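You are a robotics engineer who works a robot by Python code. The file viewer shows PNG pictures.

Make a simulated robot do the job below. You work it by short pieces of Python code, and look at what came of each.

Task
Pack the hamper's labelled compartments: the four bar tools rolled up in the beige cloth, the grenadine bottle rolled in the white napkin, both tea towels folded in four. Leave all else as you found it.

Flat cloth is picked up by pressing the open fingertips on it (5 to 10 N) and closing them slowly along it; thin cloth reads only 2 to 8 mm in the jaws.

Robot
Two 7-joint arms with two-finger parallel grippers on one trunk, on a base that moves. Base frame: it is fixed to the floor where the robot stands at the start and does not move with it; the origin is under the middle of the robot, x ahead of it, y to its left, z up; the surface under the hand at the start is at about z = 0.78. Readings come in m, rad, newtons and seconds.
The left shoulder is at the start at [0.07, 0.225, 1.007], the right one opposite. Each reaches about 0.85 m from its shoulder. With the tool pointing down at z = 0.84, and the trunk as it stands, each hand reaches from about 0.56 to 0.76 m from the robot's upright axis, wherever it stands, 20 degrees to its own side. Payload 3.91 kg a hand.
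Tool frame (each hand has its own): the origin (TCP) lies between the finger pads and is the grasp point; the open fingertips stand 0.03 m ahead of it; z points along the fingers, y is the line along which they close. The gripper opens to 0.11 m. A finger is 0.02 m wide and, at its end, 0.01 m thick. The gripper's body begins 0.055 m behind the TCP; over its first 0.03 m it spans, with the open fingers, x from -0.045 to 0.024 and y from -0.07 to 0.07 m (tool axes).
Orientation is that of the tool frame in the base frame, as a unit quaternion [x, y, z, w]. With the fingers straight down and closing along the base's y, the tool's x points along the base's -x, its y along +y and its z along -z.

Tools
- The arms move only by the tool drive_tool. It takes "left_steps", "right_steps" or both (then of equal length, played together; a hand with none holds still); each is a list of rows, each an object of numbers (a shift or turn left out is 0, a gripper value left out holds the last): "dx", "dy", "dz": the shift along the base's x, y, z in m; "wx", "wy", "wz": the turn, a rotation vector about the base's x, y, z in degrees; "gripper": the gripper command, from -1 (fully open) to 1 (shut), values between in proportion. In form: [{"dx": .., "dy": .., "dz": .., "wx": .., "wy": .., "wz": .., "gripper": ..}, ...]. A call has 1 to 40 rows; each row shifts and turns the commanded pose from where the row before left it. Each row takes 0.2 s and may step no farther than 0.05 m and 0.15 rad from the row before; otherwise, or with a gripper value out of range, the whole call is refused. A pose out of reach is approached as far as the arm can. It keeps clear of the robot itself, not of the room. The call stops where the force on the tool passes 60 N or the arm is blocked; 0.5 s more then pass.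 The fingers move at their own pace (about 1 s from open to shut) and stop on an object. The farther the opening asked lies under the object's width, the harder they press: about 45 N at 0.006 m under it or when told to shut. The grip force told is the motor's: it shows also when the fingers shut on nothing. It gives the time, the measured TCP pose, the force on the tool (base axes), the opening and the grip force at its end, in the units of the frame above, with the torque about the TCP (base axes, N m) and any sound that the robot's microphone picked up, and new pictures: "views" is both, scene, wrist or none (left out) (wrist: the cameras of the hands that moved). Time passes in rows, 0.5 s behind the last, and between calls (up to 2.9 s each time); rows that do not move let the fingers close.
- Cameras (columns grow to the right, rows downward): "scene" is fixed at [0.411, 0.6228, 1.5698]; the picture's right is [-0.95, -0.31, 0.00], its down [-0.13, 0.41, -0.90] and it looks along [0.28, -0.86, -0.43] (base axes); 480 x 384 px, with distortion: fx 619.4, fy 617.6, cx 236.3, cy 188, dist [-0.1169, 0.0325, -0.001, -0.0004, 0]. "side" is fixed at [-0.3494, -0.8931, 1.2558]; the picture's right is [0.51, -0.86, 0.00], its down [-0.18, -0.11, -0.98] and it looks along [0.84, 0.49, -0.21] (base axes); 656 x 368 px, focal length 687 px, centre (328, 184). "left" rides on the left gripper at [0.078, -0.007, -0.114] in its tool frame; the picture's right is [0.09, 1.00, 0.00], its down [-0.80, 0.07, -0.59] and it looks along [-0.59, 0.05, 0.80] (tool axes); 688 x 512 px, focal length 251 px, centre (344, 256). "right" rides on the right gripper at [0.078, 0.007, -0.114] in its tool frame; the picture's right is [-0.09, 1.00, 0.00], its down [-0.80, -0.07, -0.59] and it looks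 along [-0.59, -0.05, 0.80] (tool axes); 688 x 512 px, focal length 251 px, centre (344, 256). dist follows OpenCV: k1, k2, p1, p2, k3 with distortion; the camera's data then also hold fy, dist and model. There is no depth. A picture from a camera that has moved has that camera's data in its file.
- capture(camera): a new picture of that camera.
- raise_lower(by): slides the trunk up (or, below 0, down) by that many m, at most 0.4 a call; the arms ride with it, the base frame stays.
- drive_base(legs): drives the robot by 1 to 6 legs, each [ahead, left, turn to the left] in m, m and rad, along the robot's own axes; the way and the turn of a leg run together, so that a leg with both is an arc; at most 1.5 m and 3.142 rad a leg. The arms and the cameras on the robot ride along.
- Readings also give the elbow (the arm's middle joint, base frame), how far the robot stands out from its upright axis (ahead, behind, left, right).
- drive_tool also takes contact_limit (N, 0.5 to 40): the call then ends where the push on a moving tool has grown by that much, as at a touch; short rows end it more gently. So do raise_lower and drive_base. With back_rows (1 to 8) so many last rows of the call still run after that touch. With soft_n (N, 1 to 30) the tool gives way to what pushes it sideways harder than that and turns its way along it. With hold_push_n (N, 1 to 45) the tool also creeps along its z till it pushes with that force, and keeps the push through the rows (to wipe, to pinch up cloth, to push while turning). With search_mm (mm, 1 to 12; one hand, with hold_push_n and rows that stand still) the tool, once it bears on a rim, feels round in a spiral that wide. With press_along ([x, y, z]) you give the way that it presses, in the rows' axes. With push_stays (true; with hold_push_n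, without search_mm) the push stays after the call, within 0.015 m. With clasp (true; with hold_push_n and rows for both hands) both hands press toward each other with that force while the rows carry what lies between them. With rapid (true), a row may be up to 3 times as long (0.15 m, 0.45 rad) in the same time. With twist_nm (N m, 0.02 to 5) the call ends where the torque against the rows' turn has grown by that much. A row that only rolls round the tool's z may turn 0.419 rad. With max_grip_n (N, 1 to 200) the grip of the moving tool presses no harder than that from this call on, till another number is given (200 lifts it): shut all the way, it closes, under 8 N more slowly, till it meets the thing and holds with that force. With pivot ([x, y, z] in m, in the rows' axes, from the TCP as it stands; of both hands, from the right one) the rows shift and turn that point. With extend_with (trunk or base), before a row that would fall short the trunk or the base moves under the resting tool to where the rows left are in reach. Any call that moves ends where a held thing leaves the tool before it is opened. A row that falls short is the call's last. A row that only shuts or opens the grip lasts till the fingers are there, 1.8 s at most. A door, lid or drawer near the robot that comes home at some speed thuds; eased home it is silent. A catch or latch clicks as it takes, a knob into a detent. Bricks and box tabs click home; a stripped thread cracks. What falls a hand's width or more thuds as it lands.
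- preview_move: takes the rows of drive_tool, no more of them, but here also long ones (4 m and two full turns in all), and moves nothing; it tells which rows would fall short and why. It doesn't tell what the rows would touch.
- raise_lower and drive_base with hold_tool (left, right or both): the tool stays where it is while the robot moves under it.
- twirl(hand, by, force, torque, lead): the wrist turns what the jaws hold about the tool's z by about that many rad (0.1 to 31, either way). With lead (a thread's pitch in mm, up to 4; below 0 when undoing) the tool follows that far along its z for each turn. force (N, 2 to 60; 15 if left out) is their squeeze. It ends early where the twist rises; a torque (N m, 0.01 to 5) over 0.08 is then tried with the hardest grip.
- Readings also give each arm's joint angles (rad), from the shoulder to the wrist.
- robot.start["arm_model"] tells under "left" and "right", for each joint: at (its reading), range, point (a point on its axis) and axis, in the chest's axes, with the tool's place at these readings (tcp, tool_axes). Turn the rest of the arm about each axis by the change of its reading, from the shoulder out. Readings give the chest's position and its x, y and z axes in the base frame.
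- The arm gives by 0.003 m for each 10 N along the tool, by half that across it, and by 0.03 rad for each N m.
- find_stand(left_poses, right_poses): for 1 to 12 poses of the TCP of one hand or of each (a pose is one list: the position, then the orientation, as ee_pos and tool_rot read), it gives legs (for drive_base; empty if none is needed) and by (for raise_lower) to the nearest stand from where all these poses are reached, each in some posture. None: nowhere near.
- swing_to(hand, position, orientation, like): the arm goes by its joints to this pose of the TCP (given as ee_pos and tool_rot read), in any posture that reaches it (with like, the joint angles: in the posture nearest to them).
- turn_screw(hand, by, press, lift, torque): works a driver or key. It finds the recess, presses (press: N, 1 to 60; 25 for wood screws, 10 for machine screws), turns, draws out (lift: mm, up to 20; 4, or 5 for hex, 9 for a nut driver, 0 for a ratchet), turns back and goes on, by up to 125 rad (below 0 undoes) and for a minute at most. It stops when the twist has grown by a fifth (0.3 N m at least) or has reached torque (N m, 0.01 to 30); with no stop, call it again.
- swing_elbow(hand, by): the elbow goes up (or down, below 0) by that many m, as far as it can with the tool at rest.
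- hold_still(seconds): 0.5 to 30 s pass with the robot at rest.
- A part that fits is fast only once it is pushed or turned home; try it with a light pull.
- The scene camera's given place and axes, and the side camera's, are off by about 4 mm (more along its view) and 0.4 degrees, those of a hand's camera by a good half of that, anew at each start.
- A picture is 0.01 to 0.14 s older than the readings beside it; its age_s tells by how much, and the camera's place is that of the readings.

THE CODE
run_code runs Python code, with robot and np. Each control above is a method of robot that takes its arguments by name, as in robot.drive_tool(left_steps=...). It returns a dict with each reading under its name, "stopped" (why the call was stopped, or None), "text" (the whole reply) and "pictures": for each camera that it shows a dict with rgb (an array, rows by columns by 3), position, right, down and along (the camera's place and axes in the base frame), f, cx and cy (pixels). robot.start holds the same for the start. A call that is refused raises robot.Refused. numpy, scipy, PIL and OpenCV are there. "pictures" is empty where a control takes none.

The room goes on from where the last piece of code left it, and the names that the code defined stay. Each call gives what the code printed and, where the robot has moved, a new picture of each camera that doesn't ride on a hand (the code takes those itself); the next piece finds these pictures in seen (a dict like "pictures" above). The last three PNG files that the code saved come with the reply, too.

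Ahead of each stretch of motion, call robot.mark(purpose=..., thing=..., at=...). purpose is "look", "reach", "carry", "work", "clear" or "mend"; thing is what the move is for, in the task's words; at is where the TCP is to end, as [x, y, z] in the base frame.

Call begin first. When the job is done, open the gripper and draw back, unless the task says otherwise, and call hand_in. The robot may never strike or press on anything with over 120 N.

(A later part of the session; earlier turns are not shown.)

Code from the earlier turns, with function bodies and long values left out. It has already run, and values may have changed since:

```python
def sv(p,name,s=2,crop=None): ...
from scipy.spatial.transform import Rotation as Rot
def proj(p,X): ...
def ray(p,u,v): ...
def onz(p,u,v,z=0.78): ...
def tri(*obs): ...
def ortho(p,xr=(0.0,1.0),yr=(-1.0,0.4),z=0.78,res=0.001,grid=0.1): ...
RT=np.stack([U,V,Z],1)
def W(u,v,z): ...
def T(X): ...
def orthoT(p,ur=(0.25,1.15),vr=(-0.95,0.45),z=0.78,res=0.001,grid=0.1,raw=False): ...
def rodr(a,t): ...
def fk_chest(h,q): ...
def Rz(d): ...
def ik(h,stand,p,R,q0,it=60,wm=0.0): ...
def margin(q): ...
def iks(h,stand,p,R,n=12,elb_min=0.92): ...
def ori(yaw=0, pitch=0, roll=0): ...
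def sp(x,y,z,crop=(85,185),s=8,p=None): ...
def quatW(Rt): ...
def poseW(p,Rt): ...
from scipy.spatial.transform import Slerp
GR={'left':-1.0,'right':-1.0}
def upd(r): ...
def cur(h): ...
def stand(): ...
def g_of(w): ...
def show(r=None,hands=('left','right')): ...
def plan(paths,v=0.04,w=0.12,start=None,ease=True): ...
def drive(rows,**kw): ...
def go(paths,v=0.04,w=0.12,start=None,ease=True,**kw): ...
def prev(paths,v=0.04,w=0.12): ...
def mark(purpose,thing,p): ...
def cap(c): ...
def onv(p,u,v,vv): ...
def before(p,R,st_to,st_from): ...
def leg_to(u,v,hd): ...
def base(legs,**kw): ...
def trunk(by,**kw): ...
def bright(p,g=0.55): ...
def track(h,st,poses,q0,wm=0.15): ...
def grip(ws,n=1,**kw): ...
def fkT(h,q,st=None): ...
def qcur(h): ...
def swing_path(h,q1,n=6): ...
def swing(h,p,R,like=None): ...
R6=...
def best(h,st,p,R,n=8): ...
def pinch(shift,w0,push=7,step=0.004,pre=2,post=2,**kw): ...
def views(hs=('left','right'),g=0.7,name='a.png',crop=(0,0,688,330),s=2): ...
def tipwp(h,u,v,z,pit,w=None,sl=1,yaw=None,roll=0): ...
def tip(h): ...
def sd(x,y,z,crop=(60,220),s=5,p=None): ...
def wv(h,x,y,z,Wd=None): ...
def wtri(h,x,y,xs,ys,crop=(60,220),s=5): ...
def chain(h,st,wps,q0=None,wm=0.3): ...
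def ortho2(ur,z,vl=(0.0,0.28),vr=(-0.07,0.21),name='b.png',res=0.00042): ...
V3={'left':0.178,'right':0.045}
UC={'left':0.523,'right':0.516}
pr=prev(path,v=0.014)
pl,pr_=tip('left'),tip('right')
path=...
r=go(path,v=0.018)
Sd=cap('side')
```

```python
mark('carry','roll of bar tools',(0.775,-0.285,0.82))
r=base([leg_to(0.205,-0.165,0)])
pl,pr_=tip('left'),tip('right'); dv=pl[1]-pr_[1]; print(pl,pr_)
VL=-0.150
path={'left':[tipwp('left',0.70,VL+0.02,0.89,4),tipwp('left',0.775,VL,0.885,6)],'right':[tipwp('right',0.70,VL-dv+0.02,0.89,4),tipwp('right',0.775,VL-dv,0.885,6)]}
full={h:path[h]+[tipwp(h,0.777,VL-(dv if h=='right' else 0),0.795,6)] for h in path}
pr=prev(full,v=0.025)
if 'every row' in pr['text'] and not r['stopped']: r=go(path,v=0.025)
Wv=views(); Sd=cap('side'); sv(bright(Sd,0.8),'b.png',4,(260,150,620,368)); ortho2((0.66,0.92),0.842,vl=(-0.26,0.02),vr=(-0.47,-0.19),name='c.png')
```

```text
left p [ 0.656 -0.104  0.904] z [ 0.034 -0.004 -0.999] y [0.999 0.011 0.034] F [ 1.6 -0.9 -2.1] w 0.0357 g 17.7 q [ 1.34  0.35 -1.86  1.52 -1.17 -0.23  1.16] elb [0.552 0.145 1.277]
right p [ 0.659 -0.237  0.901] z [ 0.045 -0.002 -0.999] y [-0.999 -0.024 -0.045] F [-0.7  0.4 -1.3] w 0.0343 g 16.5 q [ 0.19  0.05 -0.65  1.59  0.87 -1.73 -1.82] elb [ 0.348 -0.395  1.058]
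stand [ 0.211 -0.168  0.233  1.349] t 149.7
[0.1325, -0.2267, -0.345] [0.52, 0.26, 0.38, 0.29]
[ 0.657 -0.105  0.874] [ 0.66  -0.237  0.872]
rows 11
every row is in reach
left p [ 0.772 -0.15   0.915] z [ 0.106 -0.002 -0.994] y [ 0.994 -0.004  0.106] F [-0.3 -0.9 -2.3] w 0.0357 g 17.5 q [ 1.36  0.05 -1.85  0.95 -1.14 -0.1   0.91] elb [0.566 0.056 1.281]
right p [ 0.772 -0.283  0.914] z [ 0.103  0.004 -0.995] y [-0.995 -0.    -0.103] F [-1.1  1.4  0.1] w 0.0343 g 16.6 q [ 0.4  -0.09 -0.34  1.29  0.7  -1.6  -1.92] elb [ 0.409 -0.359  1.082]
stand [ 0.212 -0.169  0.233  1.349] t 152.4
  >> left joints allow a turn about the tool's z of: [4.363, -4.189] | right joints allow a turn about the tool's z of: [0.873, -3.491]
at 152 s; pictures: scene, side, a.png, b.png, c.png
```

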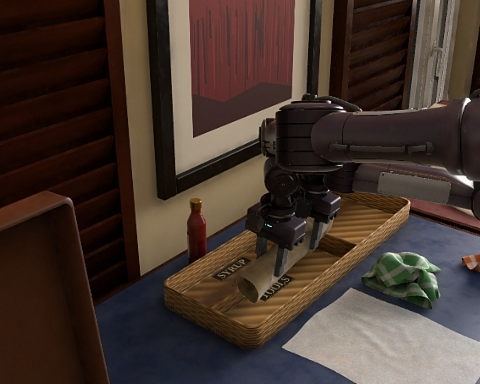

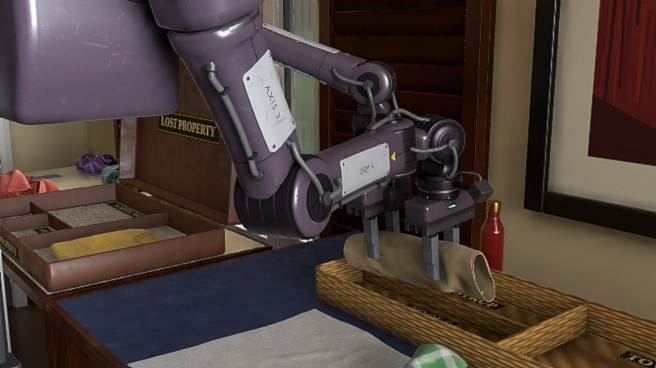

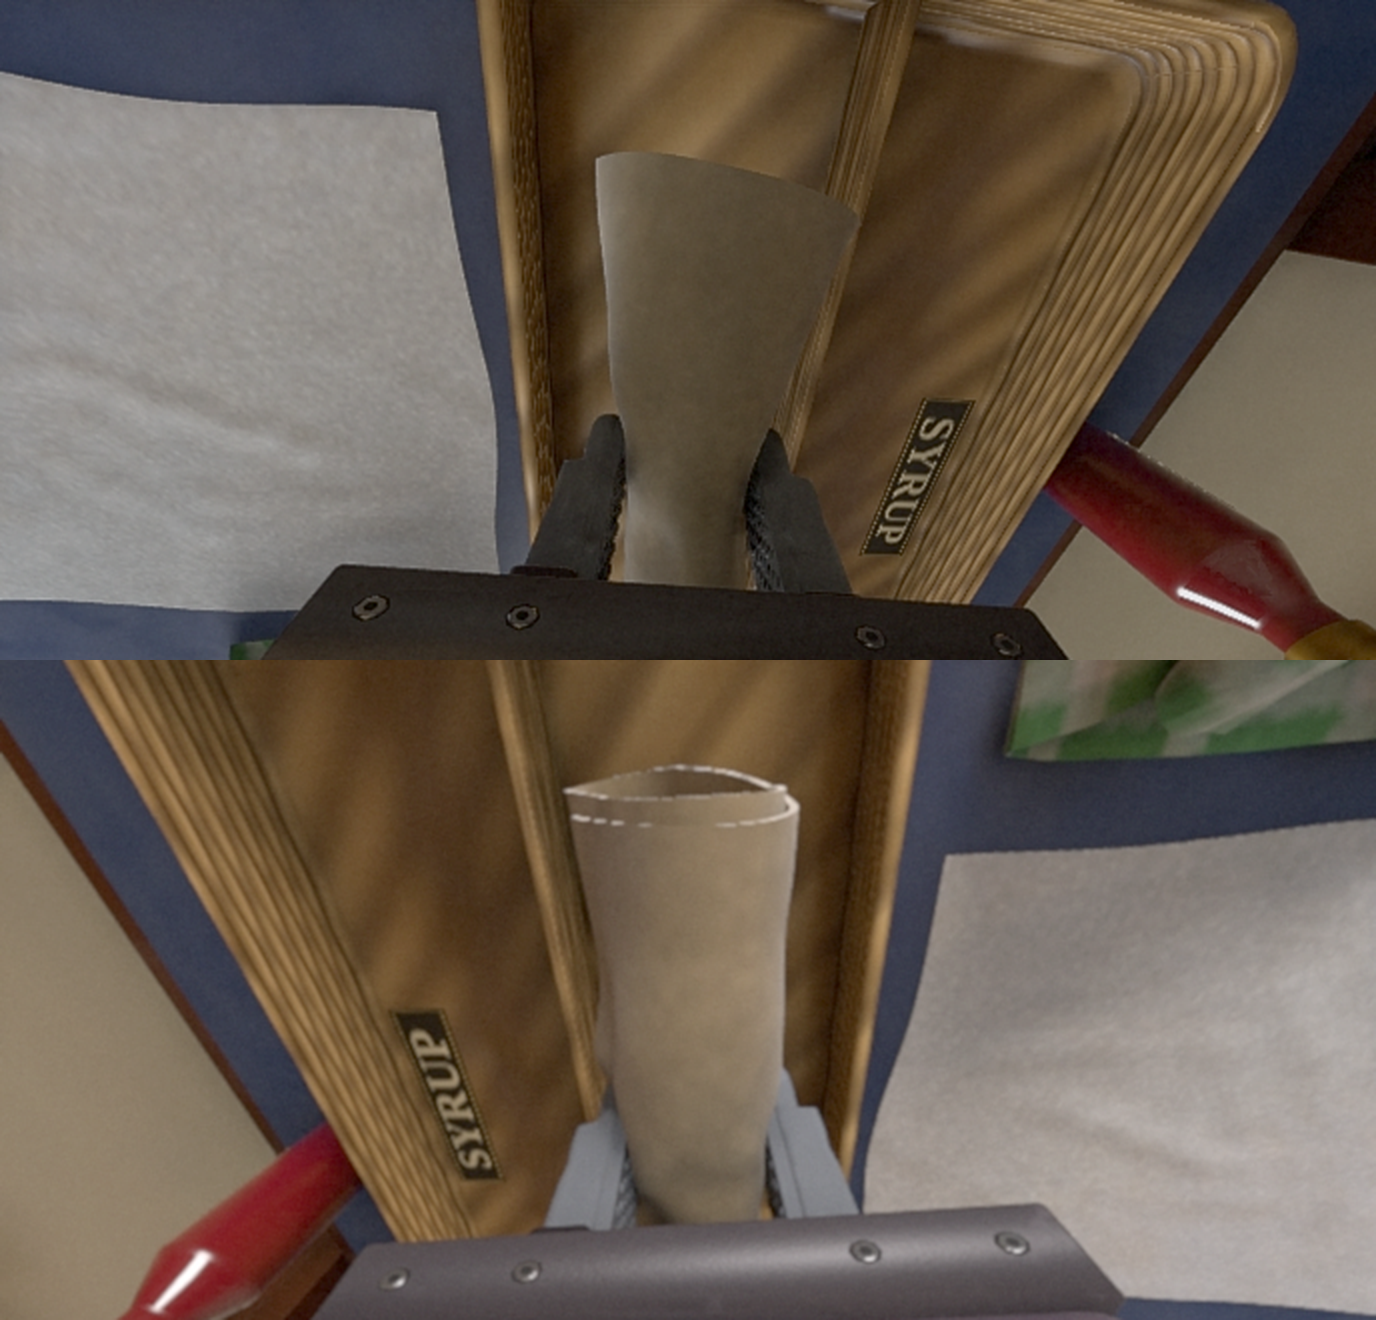

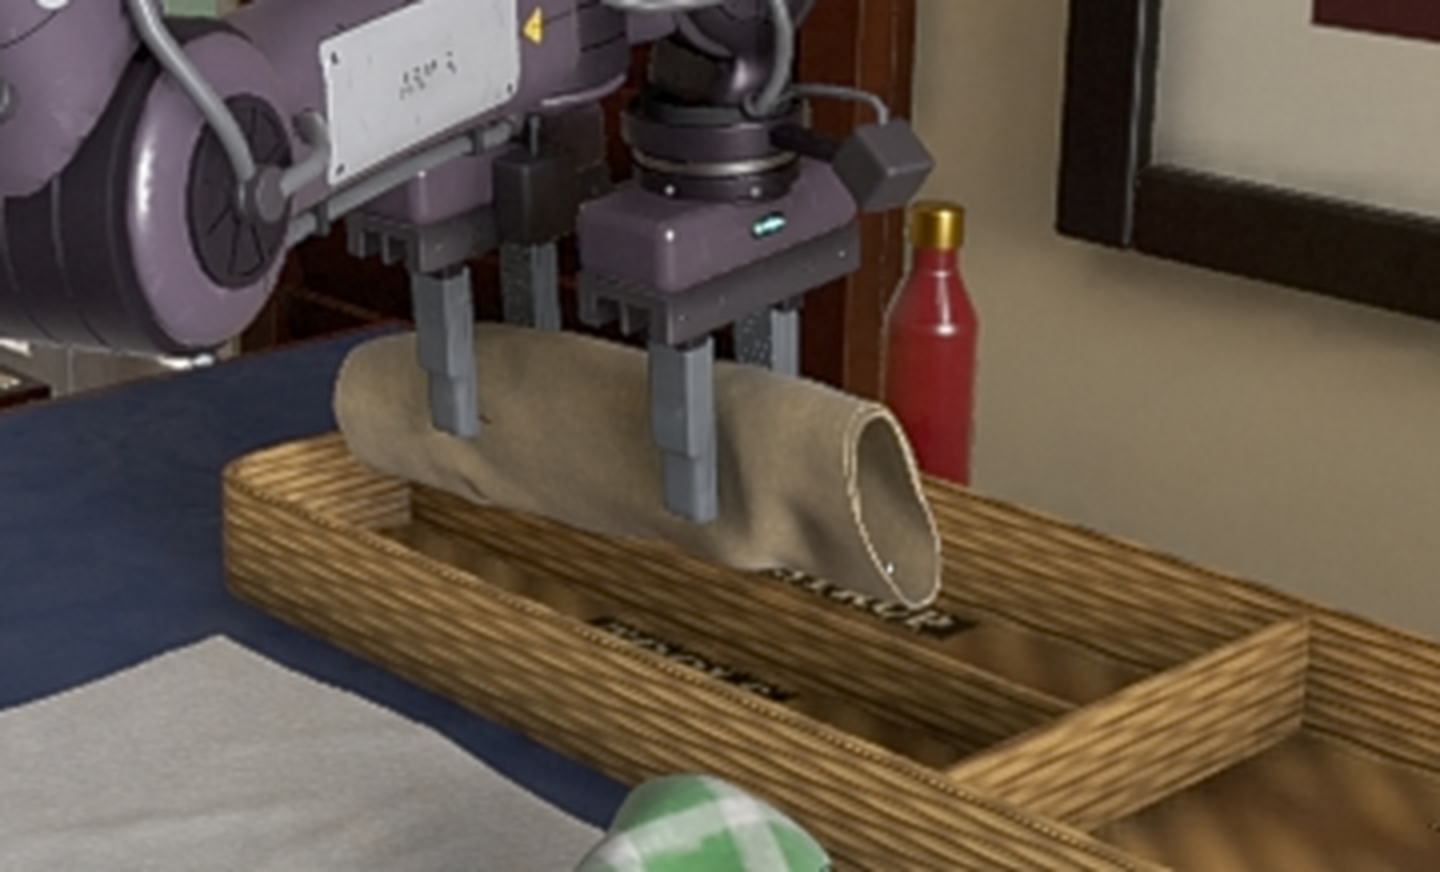

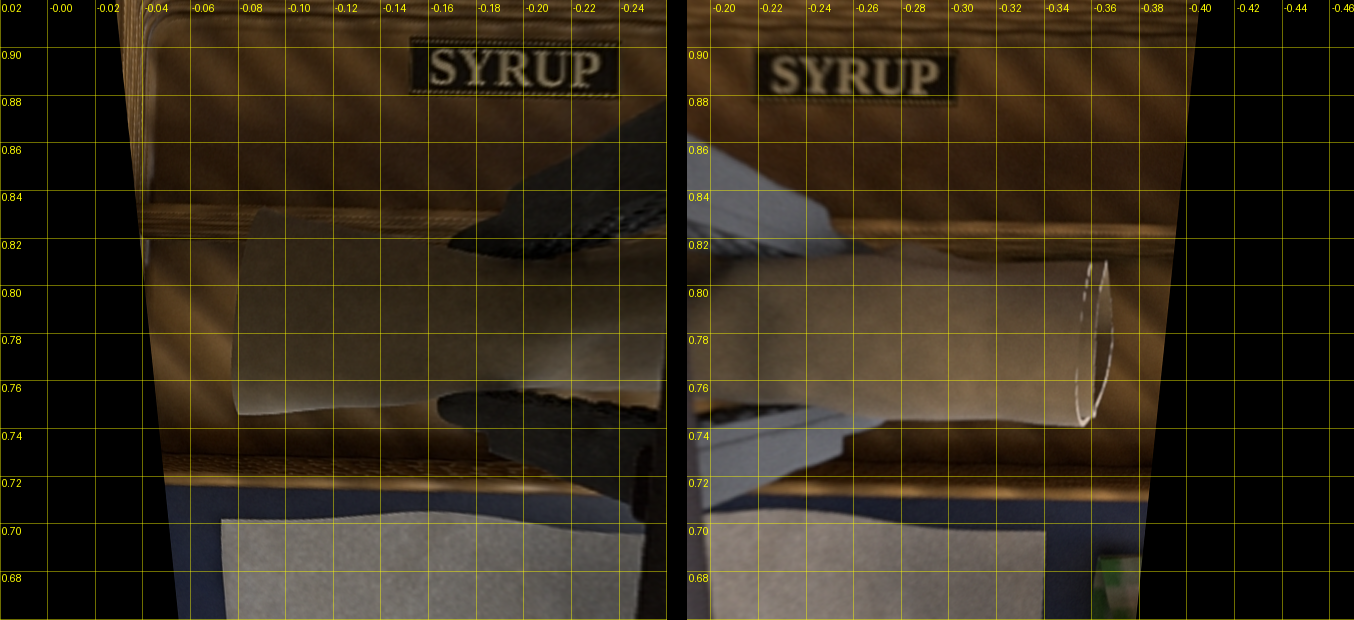

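```python
VP={'left':-0.152,'right':-0.285}; UP={'left':0.777,'right':0.775}
r=go({h:[tipwp(h,UP[h],VP[h],0.825,2)] for h in VP},v=0.016)
r=go({h:[tipwp(h,UP[h],VP[h],0.796,1)] for h in VP},v=0.006,contact_limit=7)
print(tip('left'),tip('right'))
Wv=views(); Sd=cap('side'); sv(bright(Sd,0.8),'b.png',6,(320,220,560,368)); sv(bright(cap('scene'),0.7),'c.png',7,(190,220,380,360))
```

```text
left p [ 0.777 -0.153  0.855] z [ 0.034  0.003 -0.999] y [ 0.999 -0.001  0.034] F [ 0.4 -1.3 -2.2] w 0.0357 g 16.8 q [ 1.22 -0.17 -1.94  0.49 -1.1   0.06  0.73] elb [ 0.547 -0.008  1.243]
right p [ 0.774 -0.285  0.855] z [ 0.043  0.002 -0.999] y [-0.999 -0.004 -0.043] F [-0.5  0.2 -1.6] w 0.0343 g 16.6 q [ 0.43 -0.16 -0.21  1.06  0.6  -1.45 -1.9 ] elb [ 0.417 -0.339  1.089]
stand [ 0.212 -0.169  0.233  1.349] t 154.1
  >> left joints allow a turn about the tool's z of: [4.189, -4.014] | right joints allow a turn about the tool's z of: [0.0, -4.189]
STOPPED: stopped in row 6 (right hand): the force on the tool changed by as much as was asked; the commanded pose now lies on the row's line, as far along as the tool got
left p [ 0.776 -0.151  0.834] z [ 0.024  0.    -1.   ] y [1.    0.004 0.024] F [-0.2  1.2 -1.6] w 0.0357 g 16.8 q [ 0.83 -0.11 -0.66  0.5  -0.89 -1.06 -0.19] elb [0.504 0.013 1.162]
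right p [ 0.774 -0.285  0.836] z [ 0.019 -0.004 -1.   ] y [-1.     0.004 -0.019] F [ 1.  -0.2 -1.4] w 0.0343 g 17.3 q [ 0.46 -0.18 -0.18  0.96  0.56 -1.4  -1.87] elb [ 0.424 -0.334  1.095]
stand [ 0.212 -0.168  0.233  1.35 ] t 157.8
  >> left joints allow a turn about the tool's z of: [2.967, -2.094] | right joints allow a turn about the tool's z of: [0.0, -4.189] | stopped in row 6 (right hand): the force on the tool changed by as much as was asked; the commanded pose now lies on the row's line, as far along as the tool got
[ 0.776 -0.151  0.804] [ 0.775 -0.285  0.806]
at 158 s; pictures: scene, side, a.png, b.png, c.png
```

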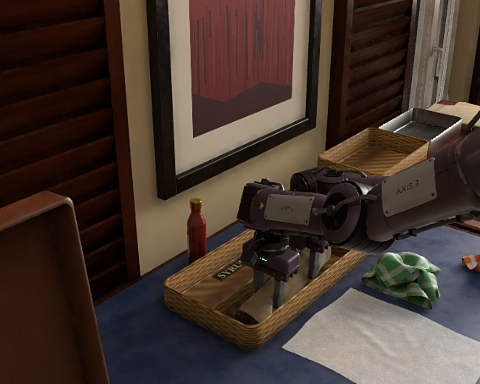

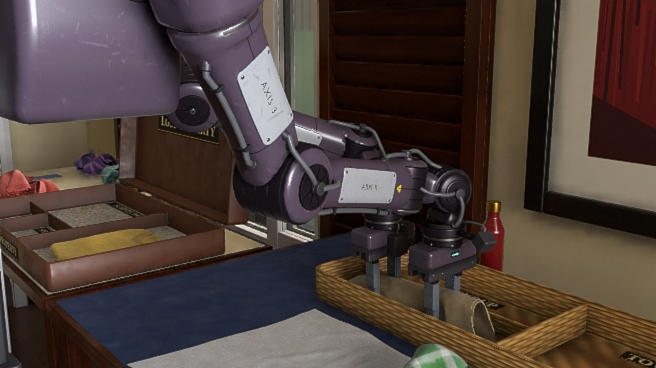

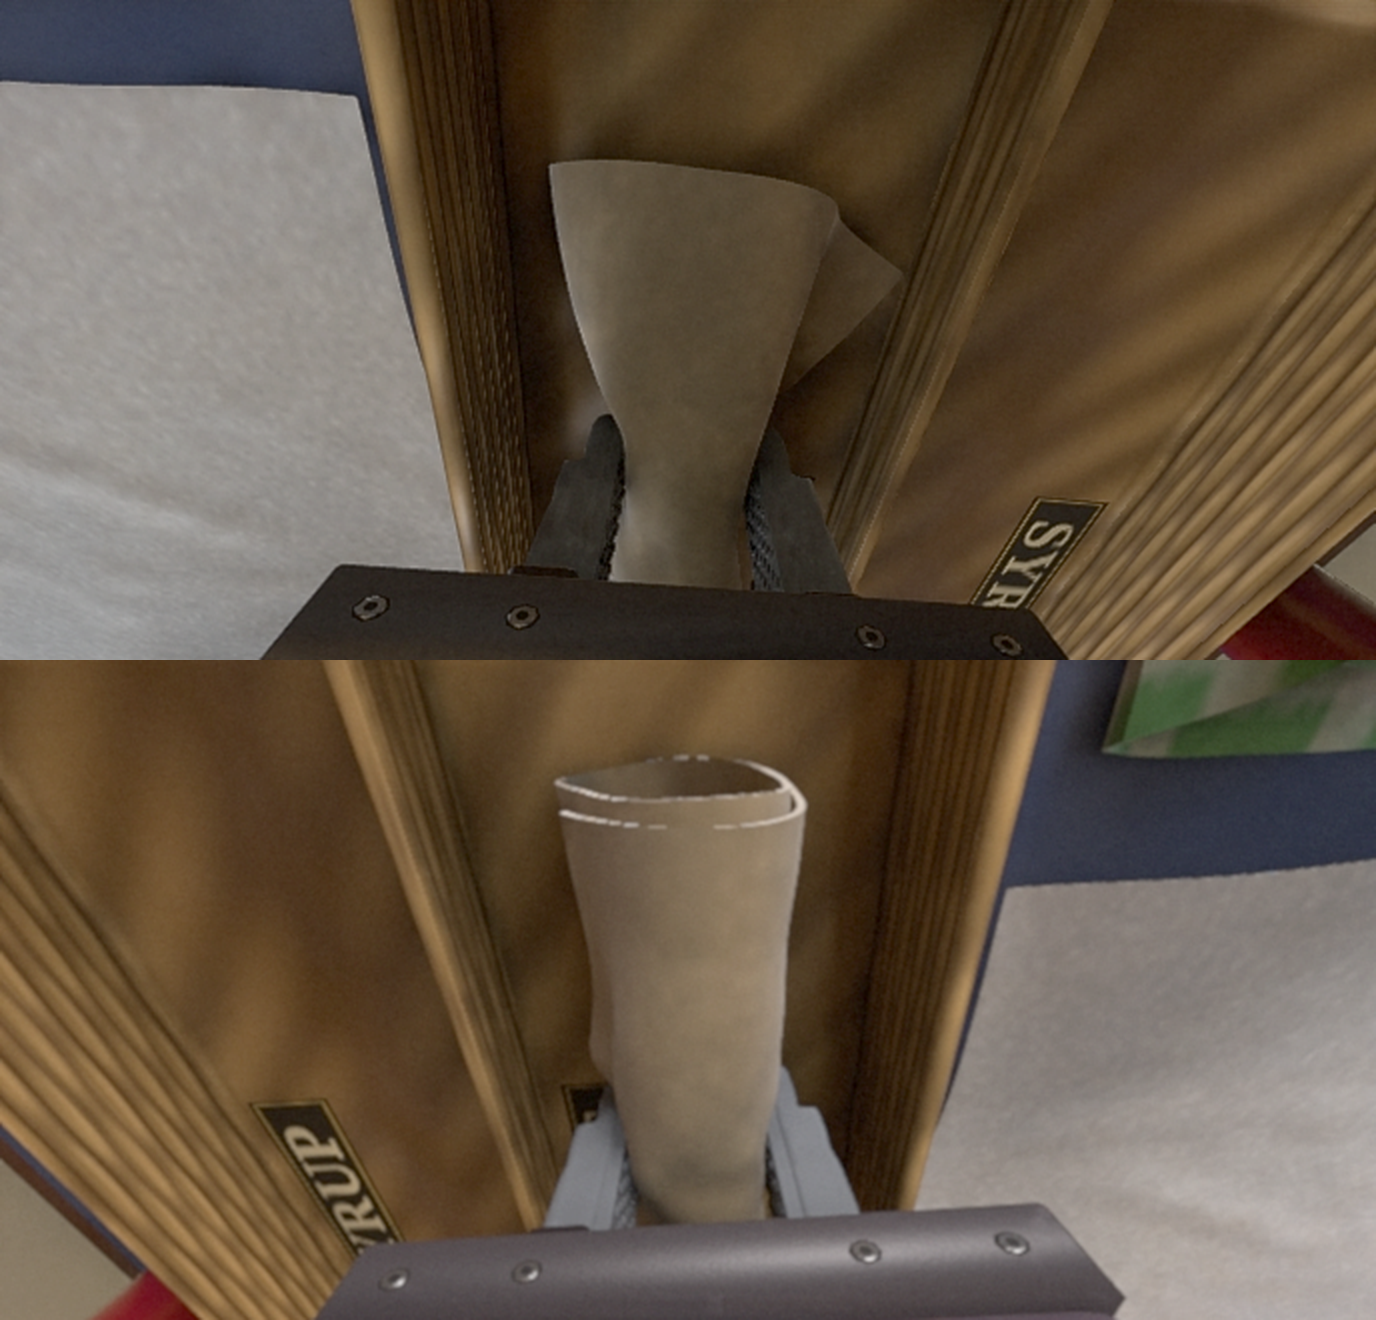

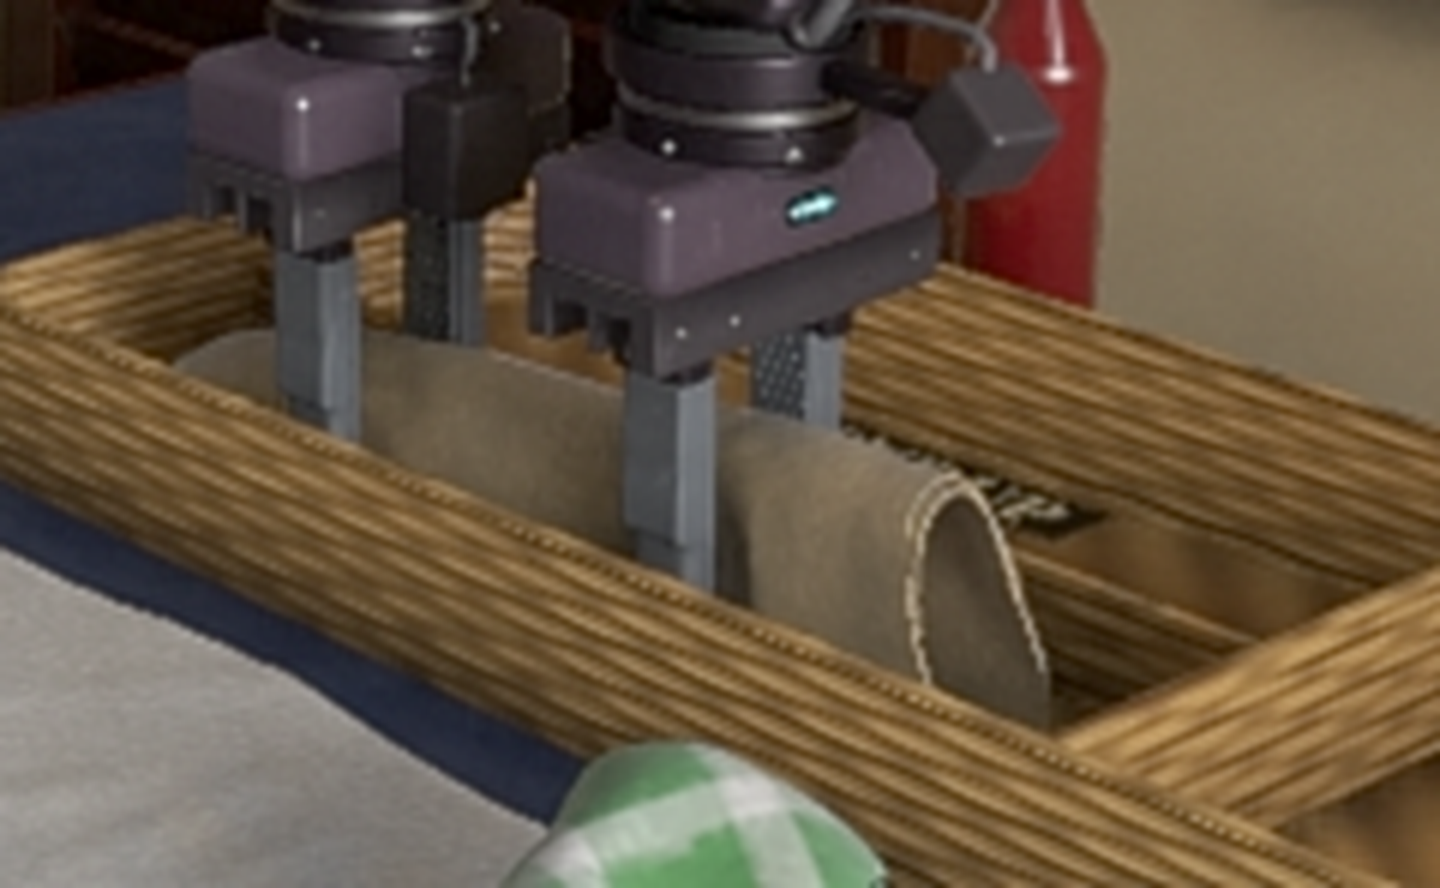

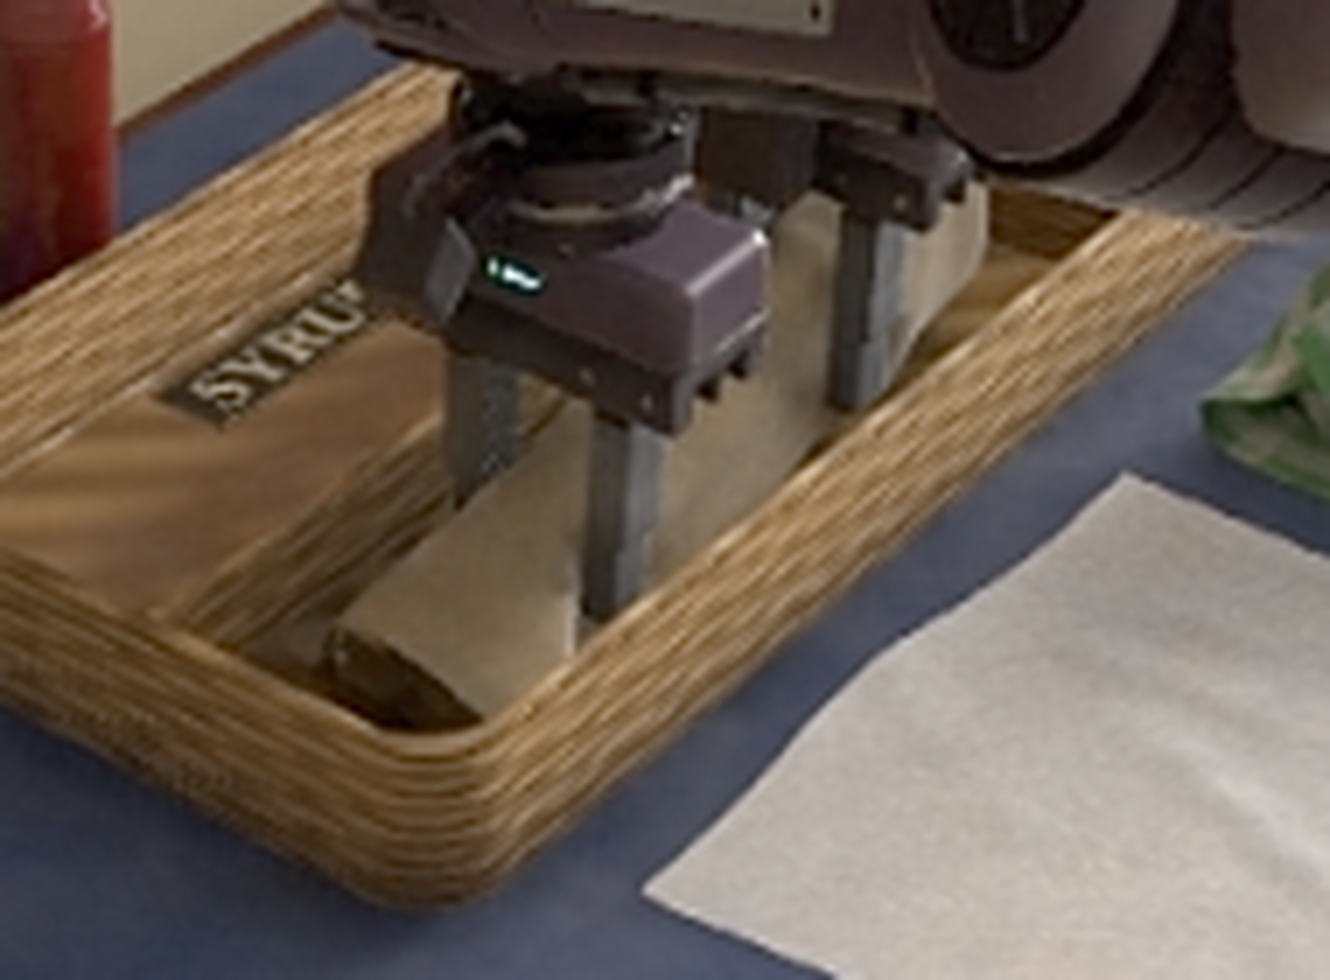

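```python
mark('clear','roll of bar tools',(0.775,-0.285,0.90))
rows={h:[{'gripper':g_of(w)} for w in (0.04,0.048,0.056,0.066)] for h in VP}
r=drive(rows); show(r)
r=go({h:[tipwp(h,UP[h]+0.001,VP[h],0.868,3)] for h in VP},v=0.016)
Wv=views(); Sd=cap('side'); Sc=cap('scene'); sv(bright(Sd,0.8),'b.png',6,(320,220,560,368)); sv(bright(Sc,0.7),'c.png',7,(190,220,380,360))
```

```text
left p [ 0.776 -0.151  0.835] z [ 0.018  0.002 -1.   ] y [1.    0.004 0.018] F [ 0.9  0.7 -0.1] w 0.0658 g 0.1 q [ 0.84 -0.11 -0.66  0.49 -0.9  -1.06 -0.19] elb [0.504 0.012 1.163]
right p [ 0.775 -0.285  0.836] z [ 0.013 -0.002 -1.   ] y [-1.     0.004 -0.013] F [-0.4  0.6 -0.1] w 0.0665 g 0.0 q [ 0.46 -0.18 -0.17  0.96  0.56 -1.4  -1.87] elb [ 0.425 -0.335  1.096]
stand [ 0.211 -0.169  0.233  1.35 ] t 174.4
  >> left joints allow a turn about the tool's z of: [2.967, -2.094] | right joints allow a turn about the tool's z of: [0.0, -4.189]
left p [ 0.776 -0.152  0.898] z [ 0.055 -0.002 -0.998] y [0.998 0.006 0.055] F [-0.   1.2 -1.6] w 0.0658 g 0.0 q [ 0.8  -0.08 -0.54  0.74 -1.17 -1.23  0.04] elb [0.5   0.027 1.155]
right p [ 0.774 -0.284  0.898] z [ 0.057 -0.006 -0.998] y [-0.998 -0.007 -0.057] F [-0.1 -0.5 -0.3] w 0.0665 g 0.0 q [ 0.42 -0.11 -0.3   1.2   0.62 -1.58 -1.87] elb [ 0.416 -0.354  1.087]
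stand [ 0.211 -0.169  0.233  1.35 ] t 175.9
  >> left joints allow a turn about the tool's z of: [4.363, -2.618] | right joints allow a turn about the tool's z of: [0.873, -4.189]
at 176 s; pictures: scene, side, a.png, b.png, c.png
```

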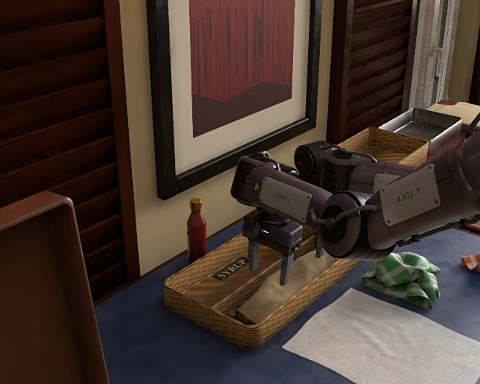

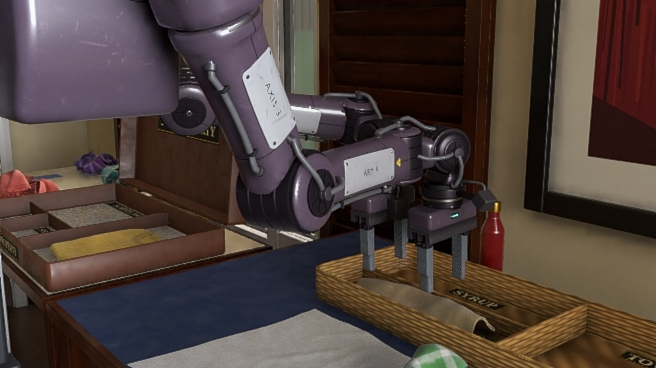

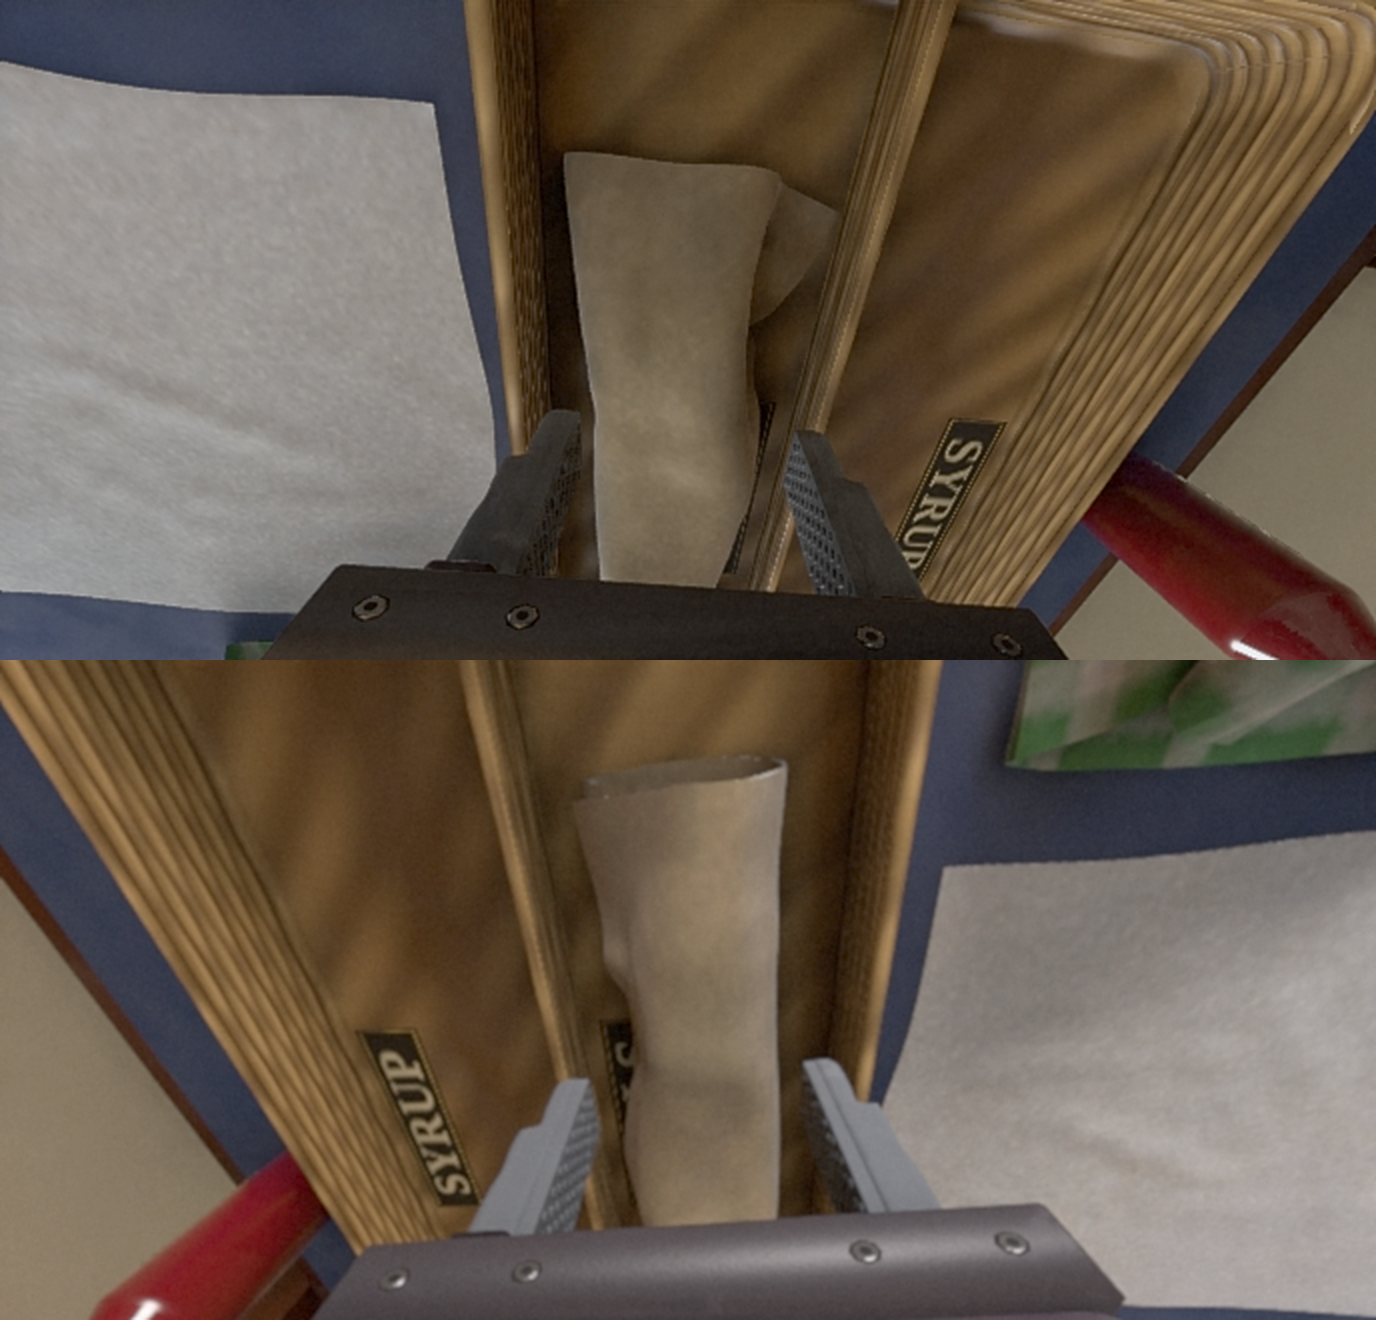

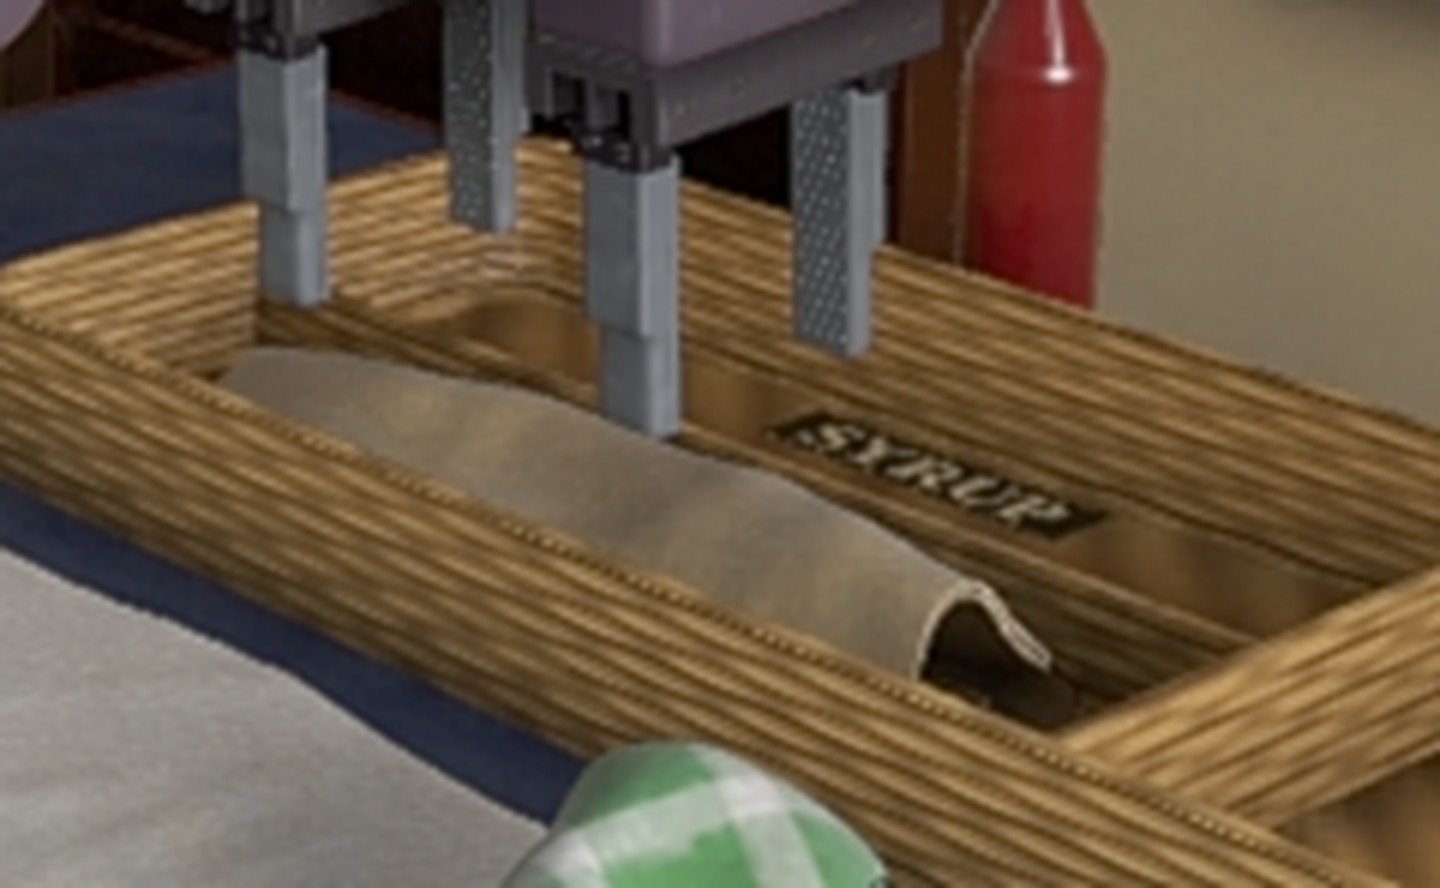

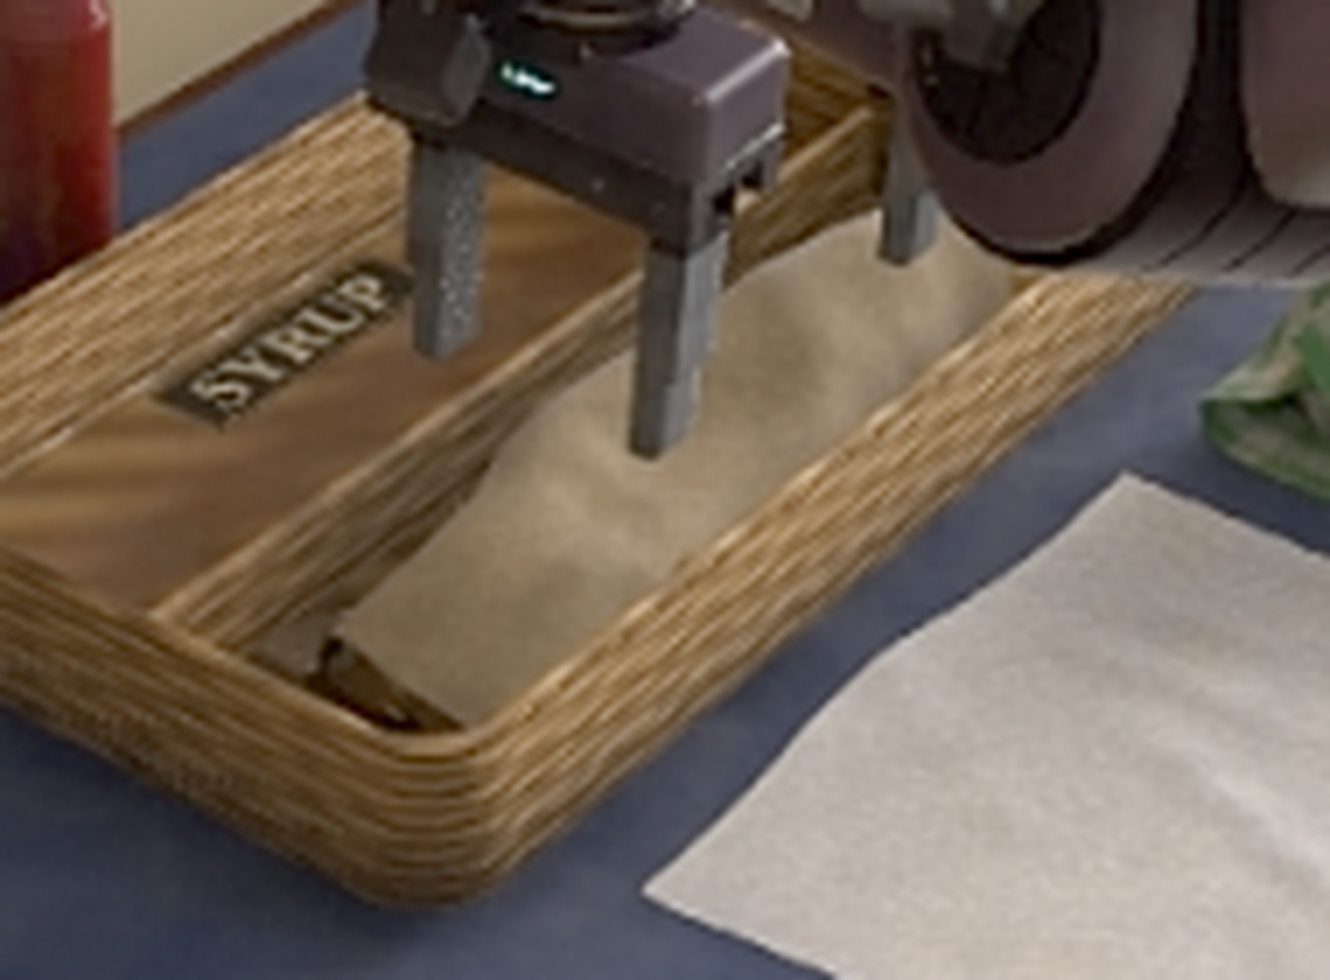

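```python
Xb,e=tri((Sc,587/3,606/3),(Sd,1186/2.4,487/2.4)); print('cap',T(Xb),e)
# bottle silhouette in the left wrist picture
for (x,y) in [(1090,520),(1150,462),(1235,655),(1355,590)]: print(T(ray(Wv['left'],x/2,y/2)))
print(T(Wv['left']['position']),T(Wv['right']['position']))
BOT=np.array([1.012,-0.195,0.872])
for cz in (1.2,1.25):
  st=(0.211,-0.169,0.23,cz)
  for az,pit in ((15,68),(0,68),(15,62)):
    Rb=Rz(az)@ori(180,pit); tp=BOT-0.018*Rb[:,2]
    o=iks('right',st,tp,Rb,n=10,elb_min=0.97)
    print(cz,az,pit); 
    for m,q,pts in o[:3]: print('    ',round(m,2),q.round(2),pts[3])
  Rl=ori(90,0,22); o=iks('right',st,np.array([0.57,-0.207,0.803])-0.018*Rl[:,2],Rl,n=10,elb_min=0.97)
  for m,q,pts in o[:4]: print('  lay',round(m,2),q.round(2),pts[3])
```

```text
cap [ 1.016 -0.193  0.947] [0.0012888648718736909, 0.0012888648718738023]
[ 0.7   -0.415 -0.581]
[ 0.742 -0.314 -0.593]
[ 0.793 -0.478 -0.377]
[ 0.854 -0.356 -0.378]
[ 0.763 -0.075  1.012] [ 0.762 -0.361  1.012]
1.2 15 68
     0.62 [ 1.12  0.22 -1.53  0.84  0.04 -0.38 -1.73] [ 0.546 -0.437  1.072]
     0.62 [ 1.1   0.22 -1.5   0.84  0.04 -0.37 -1.77] [ 0.545 -0.437  1.068]
     0.62 [ 1.09  0.22 -1.46  0.84  0.04 -0.37 -1.8 ] [ 0.543 -0.437  1.065]
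1.2 0 68
     0.5 [ 1.08  0.1  -1.47  0.76  0.12 -0.65 -1.74] [ 0.544 -0.4    1.061]
     0.5 [ 1.08  0.1  -1.47  0.76  0.12 -0.65 -1.75] [ 0.544 -0.4    1.061]
     0.49 [ 1.04  0.09 -1.38  0.76  0.16 -0.64 -1.85] [ 0.539 -0.397  1.052]
1.2 15 62
     0.61 [ 1.16  0.21 -1.5   0.83 -0.13 -0.39 -1.69] [ 0.552 -0.434  1.084]
     0.61 [ 1.22  0.21 -1.64  0.83 -0.13 -0.37 -1.54] [ 0.558 -0.434  1.099]
     0.61 [ 1.12  0.21 -1.42  0.83 -0.13 -0.4  -1.77] [ 0.549 -0.434  1.075]
  lay 0.42 [ 1.15  0.77 -1.59  2.02 -1.04 -0.25  1.11] [ 0.49  -0.584  1.108]
  lay 0.42 [ 1.15  0.77 -1.58  2.02 -1.05 -0.25  1.11] [ 0.489 -0.584  1.107]
  lay 0.39 [ 1.11  0.77 -1.54  2.01 -1.07 -0.26  1.09] [ 0.486 -0.584  1.1  ]
1.25 15 68
     0.5 [ 1.03  0.1  -1.52  0.61  0.12 -0.26 -1.78] [ 0.538 -0.402  1.099]
     0.5 [ 1.03  0.1  -1.52  0.61  0.12 -0.26 -1.78] [ 0.538 -0.402  1.099]
     0.5 [ 1.03  0.1  -1.5   0.61  0.12 -0.25 -1.8 ] [ 0.537 -0.402  1.098]
1.25 0 68
     0.36 [ 1.04 -0.04 -1.57  0.49  0.16 -0.53 -1.65] [ 0.537 -0.36   1.101]
     0.36 [ 1.04 -0.04 -1.56  0.49  0.17 -0.52 -1.66] [ 0.537 -0.359  1.1  ]
     0.36 [ 1.04 -0.04 -1.55  0.49  0.17 -0.52 -1.67] [ 0.536 -0.359  1.099]
1.25 15 62
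     0.51 [ 1.08  0.11 -1.49  0.62 -0.04 -0.29 -1.75] [ 0.545 -0.403  1.111]
     0.51 [ 1.08  0.11 -1.48  0.62 -0.04 -0.29 -1.76] [ 0.544 -0.403  1.111]
     0.51 [ 1.06  0.11 -1.43  0.62 -0.04 -0.29 -1.82] [ 0.542 -0.403  1.107]
  lay 0.49 [ 1.    0.74 -1.56  1.9  -0.98 -0.31  0.96] [ 0.478 -0.578  1.125]
  lay 0.47 [ 0.96  0.74 -1.51  1.9  -1.   -0.33  0.94] [ 0.473 -0.578  1.118]
  lay 0.45 [ 0.93  0.74 -1.48  1.9  -1.02 -0.34  0.93] [ 0.47  -0.578  1.113]
  lay 0.42 [ 0.89  0.74 -1.43  1.9  -1.04 -0.35  0.92] [ 0.465 -0.578  1.106]
at 176 s; pictures: none, as the robot has not moved
```

```python
BOT=np.array([1.014,-0.199,0.872]); Rb=Rz(12)@ori(180,68); preB=BOT-0.11*Rb[:,2]
dz=0.12
path={'left':[((0.70,-0.08,0.96),ori(-90,5),0.04),((0.60,0.03,1.01),ori(-90,5),0.024)],
      'right':[((0.81,-0.28,0.97),Rot.from_matrix(ori(90,3)).__class__.from_matrix(Slerp([0,1],Rot.from_matrix([cur('right')[1],Rb]))(0.45).as_matrix()).as_matrix(),0.07),(preB+np.array([0,0,dz]),Rb,0.075)]}
mark('reach','grenadine bottle',BOT-0.018*Rb[:,2])
pr=prev(path,w=0.14)
if 'every row' in pr['text']:
    r=go(path,w=0.14)
    Ra=cap('right'); La=cap('left')
    if not r['stopped']:
        r=trunk(-dz)
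        Rb1=cap('right'); sv(bright(Rb1,0.7),'a.png',2); sv(bright(Ra,0.7),'b.png',2)
```

```text
rows 17
left hand would fall short: row 5, 6, 7, 8, 9, 10, 11, 12, 13, 14, 15, 16, 17 (row 5: the arm would meet the robot's body; short by 0.018 m and 0.0 rad; another posture of the arm reaches the last pose; with extend_with the robot looks for a place from which the rows are in reach)
at 176 s; pictures: scene, side
```

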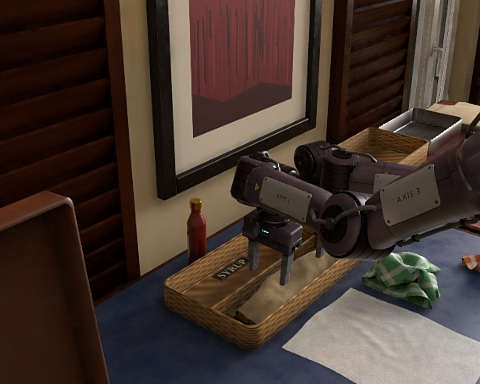

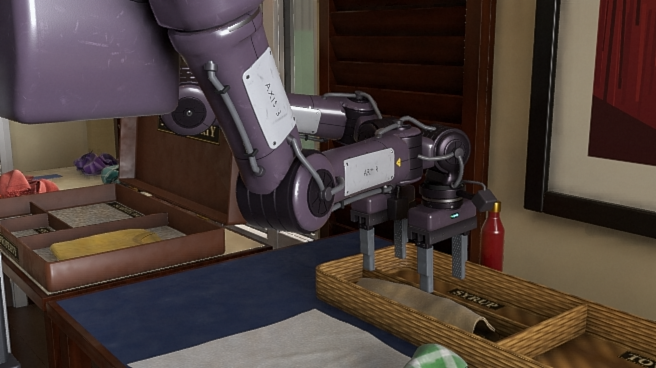

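```python
def slerp(A,B,t): return Slerp([0,1],Rot.from_matrix(np.array([A,B])))(t).as_matrix()
Rr0=cur('right')[1]
for pit in (5,20,30):
    pl=[((0.72,-0.05,0.95),ori(-90,pit*0.6),0.04),((0.62,0.03,1.01),ori(-90,pit),0.024)]
    print(pit); prev({'left':pl})
path={'left':[((0.74,-0.06,0.94),ori(-90,12),0.04),((0.68,0.0,0.98),ori(-90,20),0.024),((0.62,0.03,1.01),ori(-90,25),0.024)],
      'right':[((0.785,-0.295,0.93),slerp(Rr0,Rb,0.12),0.07),((0.83,-0.28,0.99),slerp(Rr0,Rb,0.5),0.07),(preB+np.array([0,0,dz]),Rb,0.075)]}
pr=prev(path,w=0.14)
```

```text
5
rows 9
every row is in reach
20
rows 9
every row is in reach
30
rows 9
every row is in reach
rows 18
every row is in reach
at 176 s; pictures: scene, side
```

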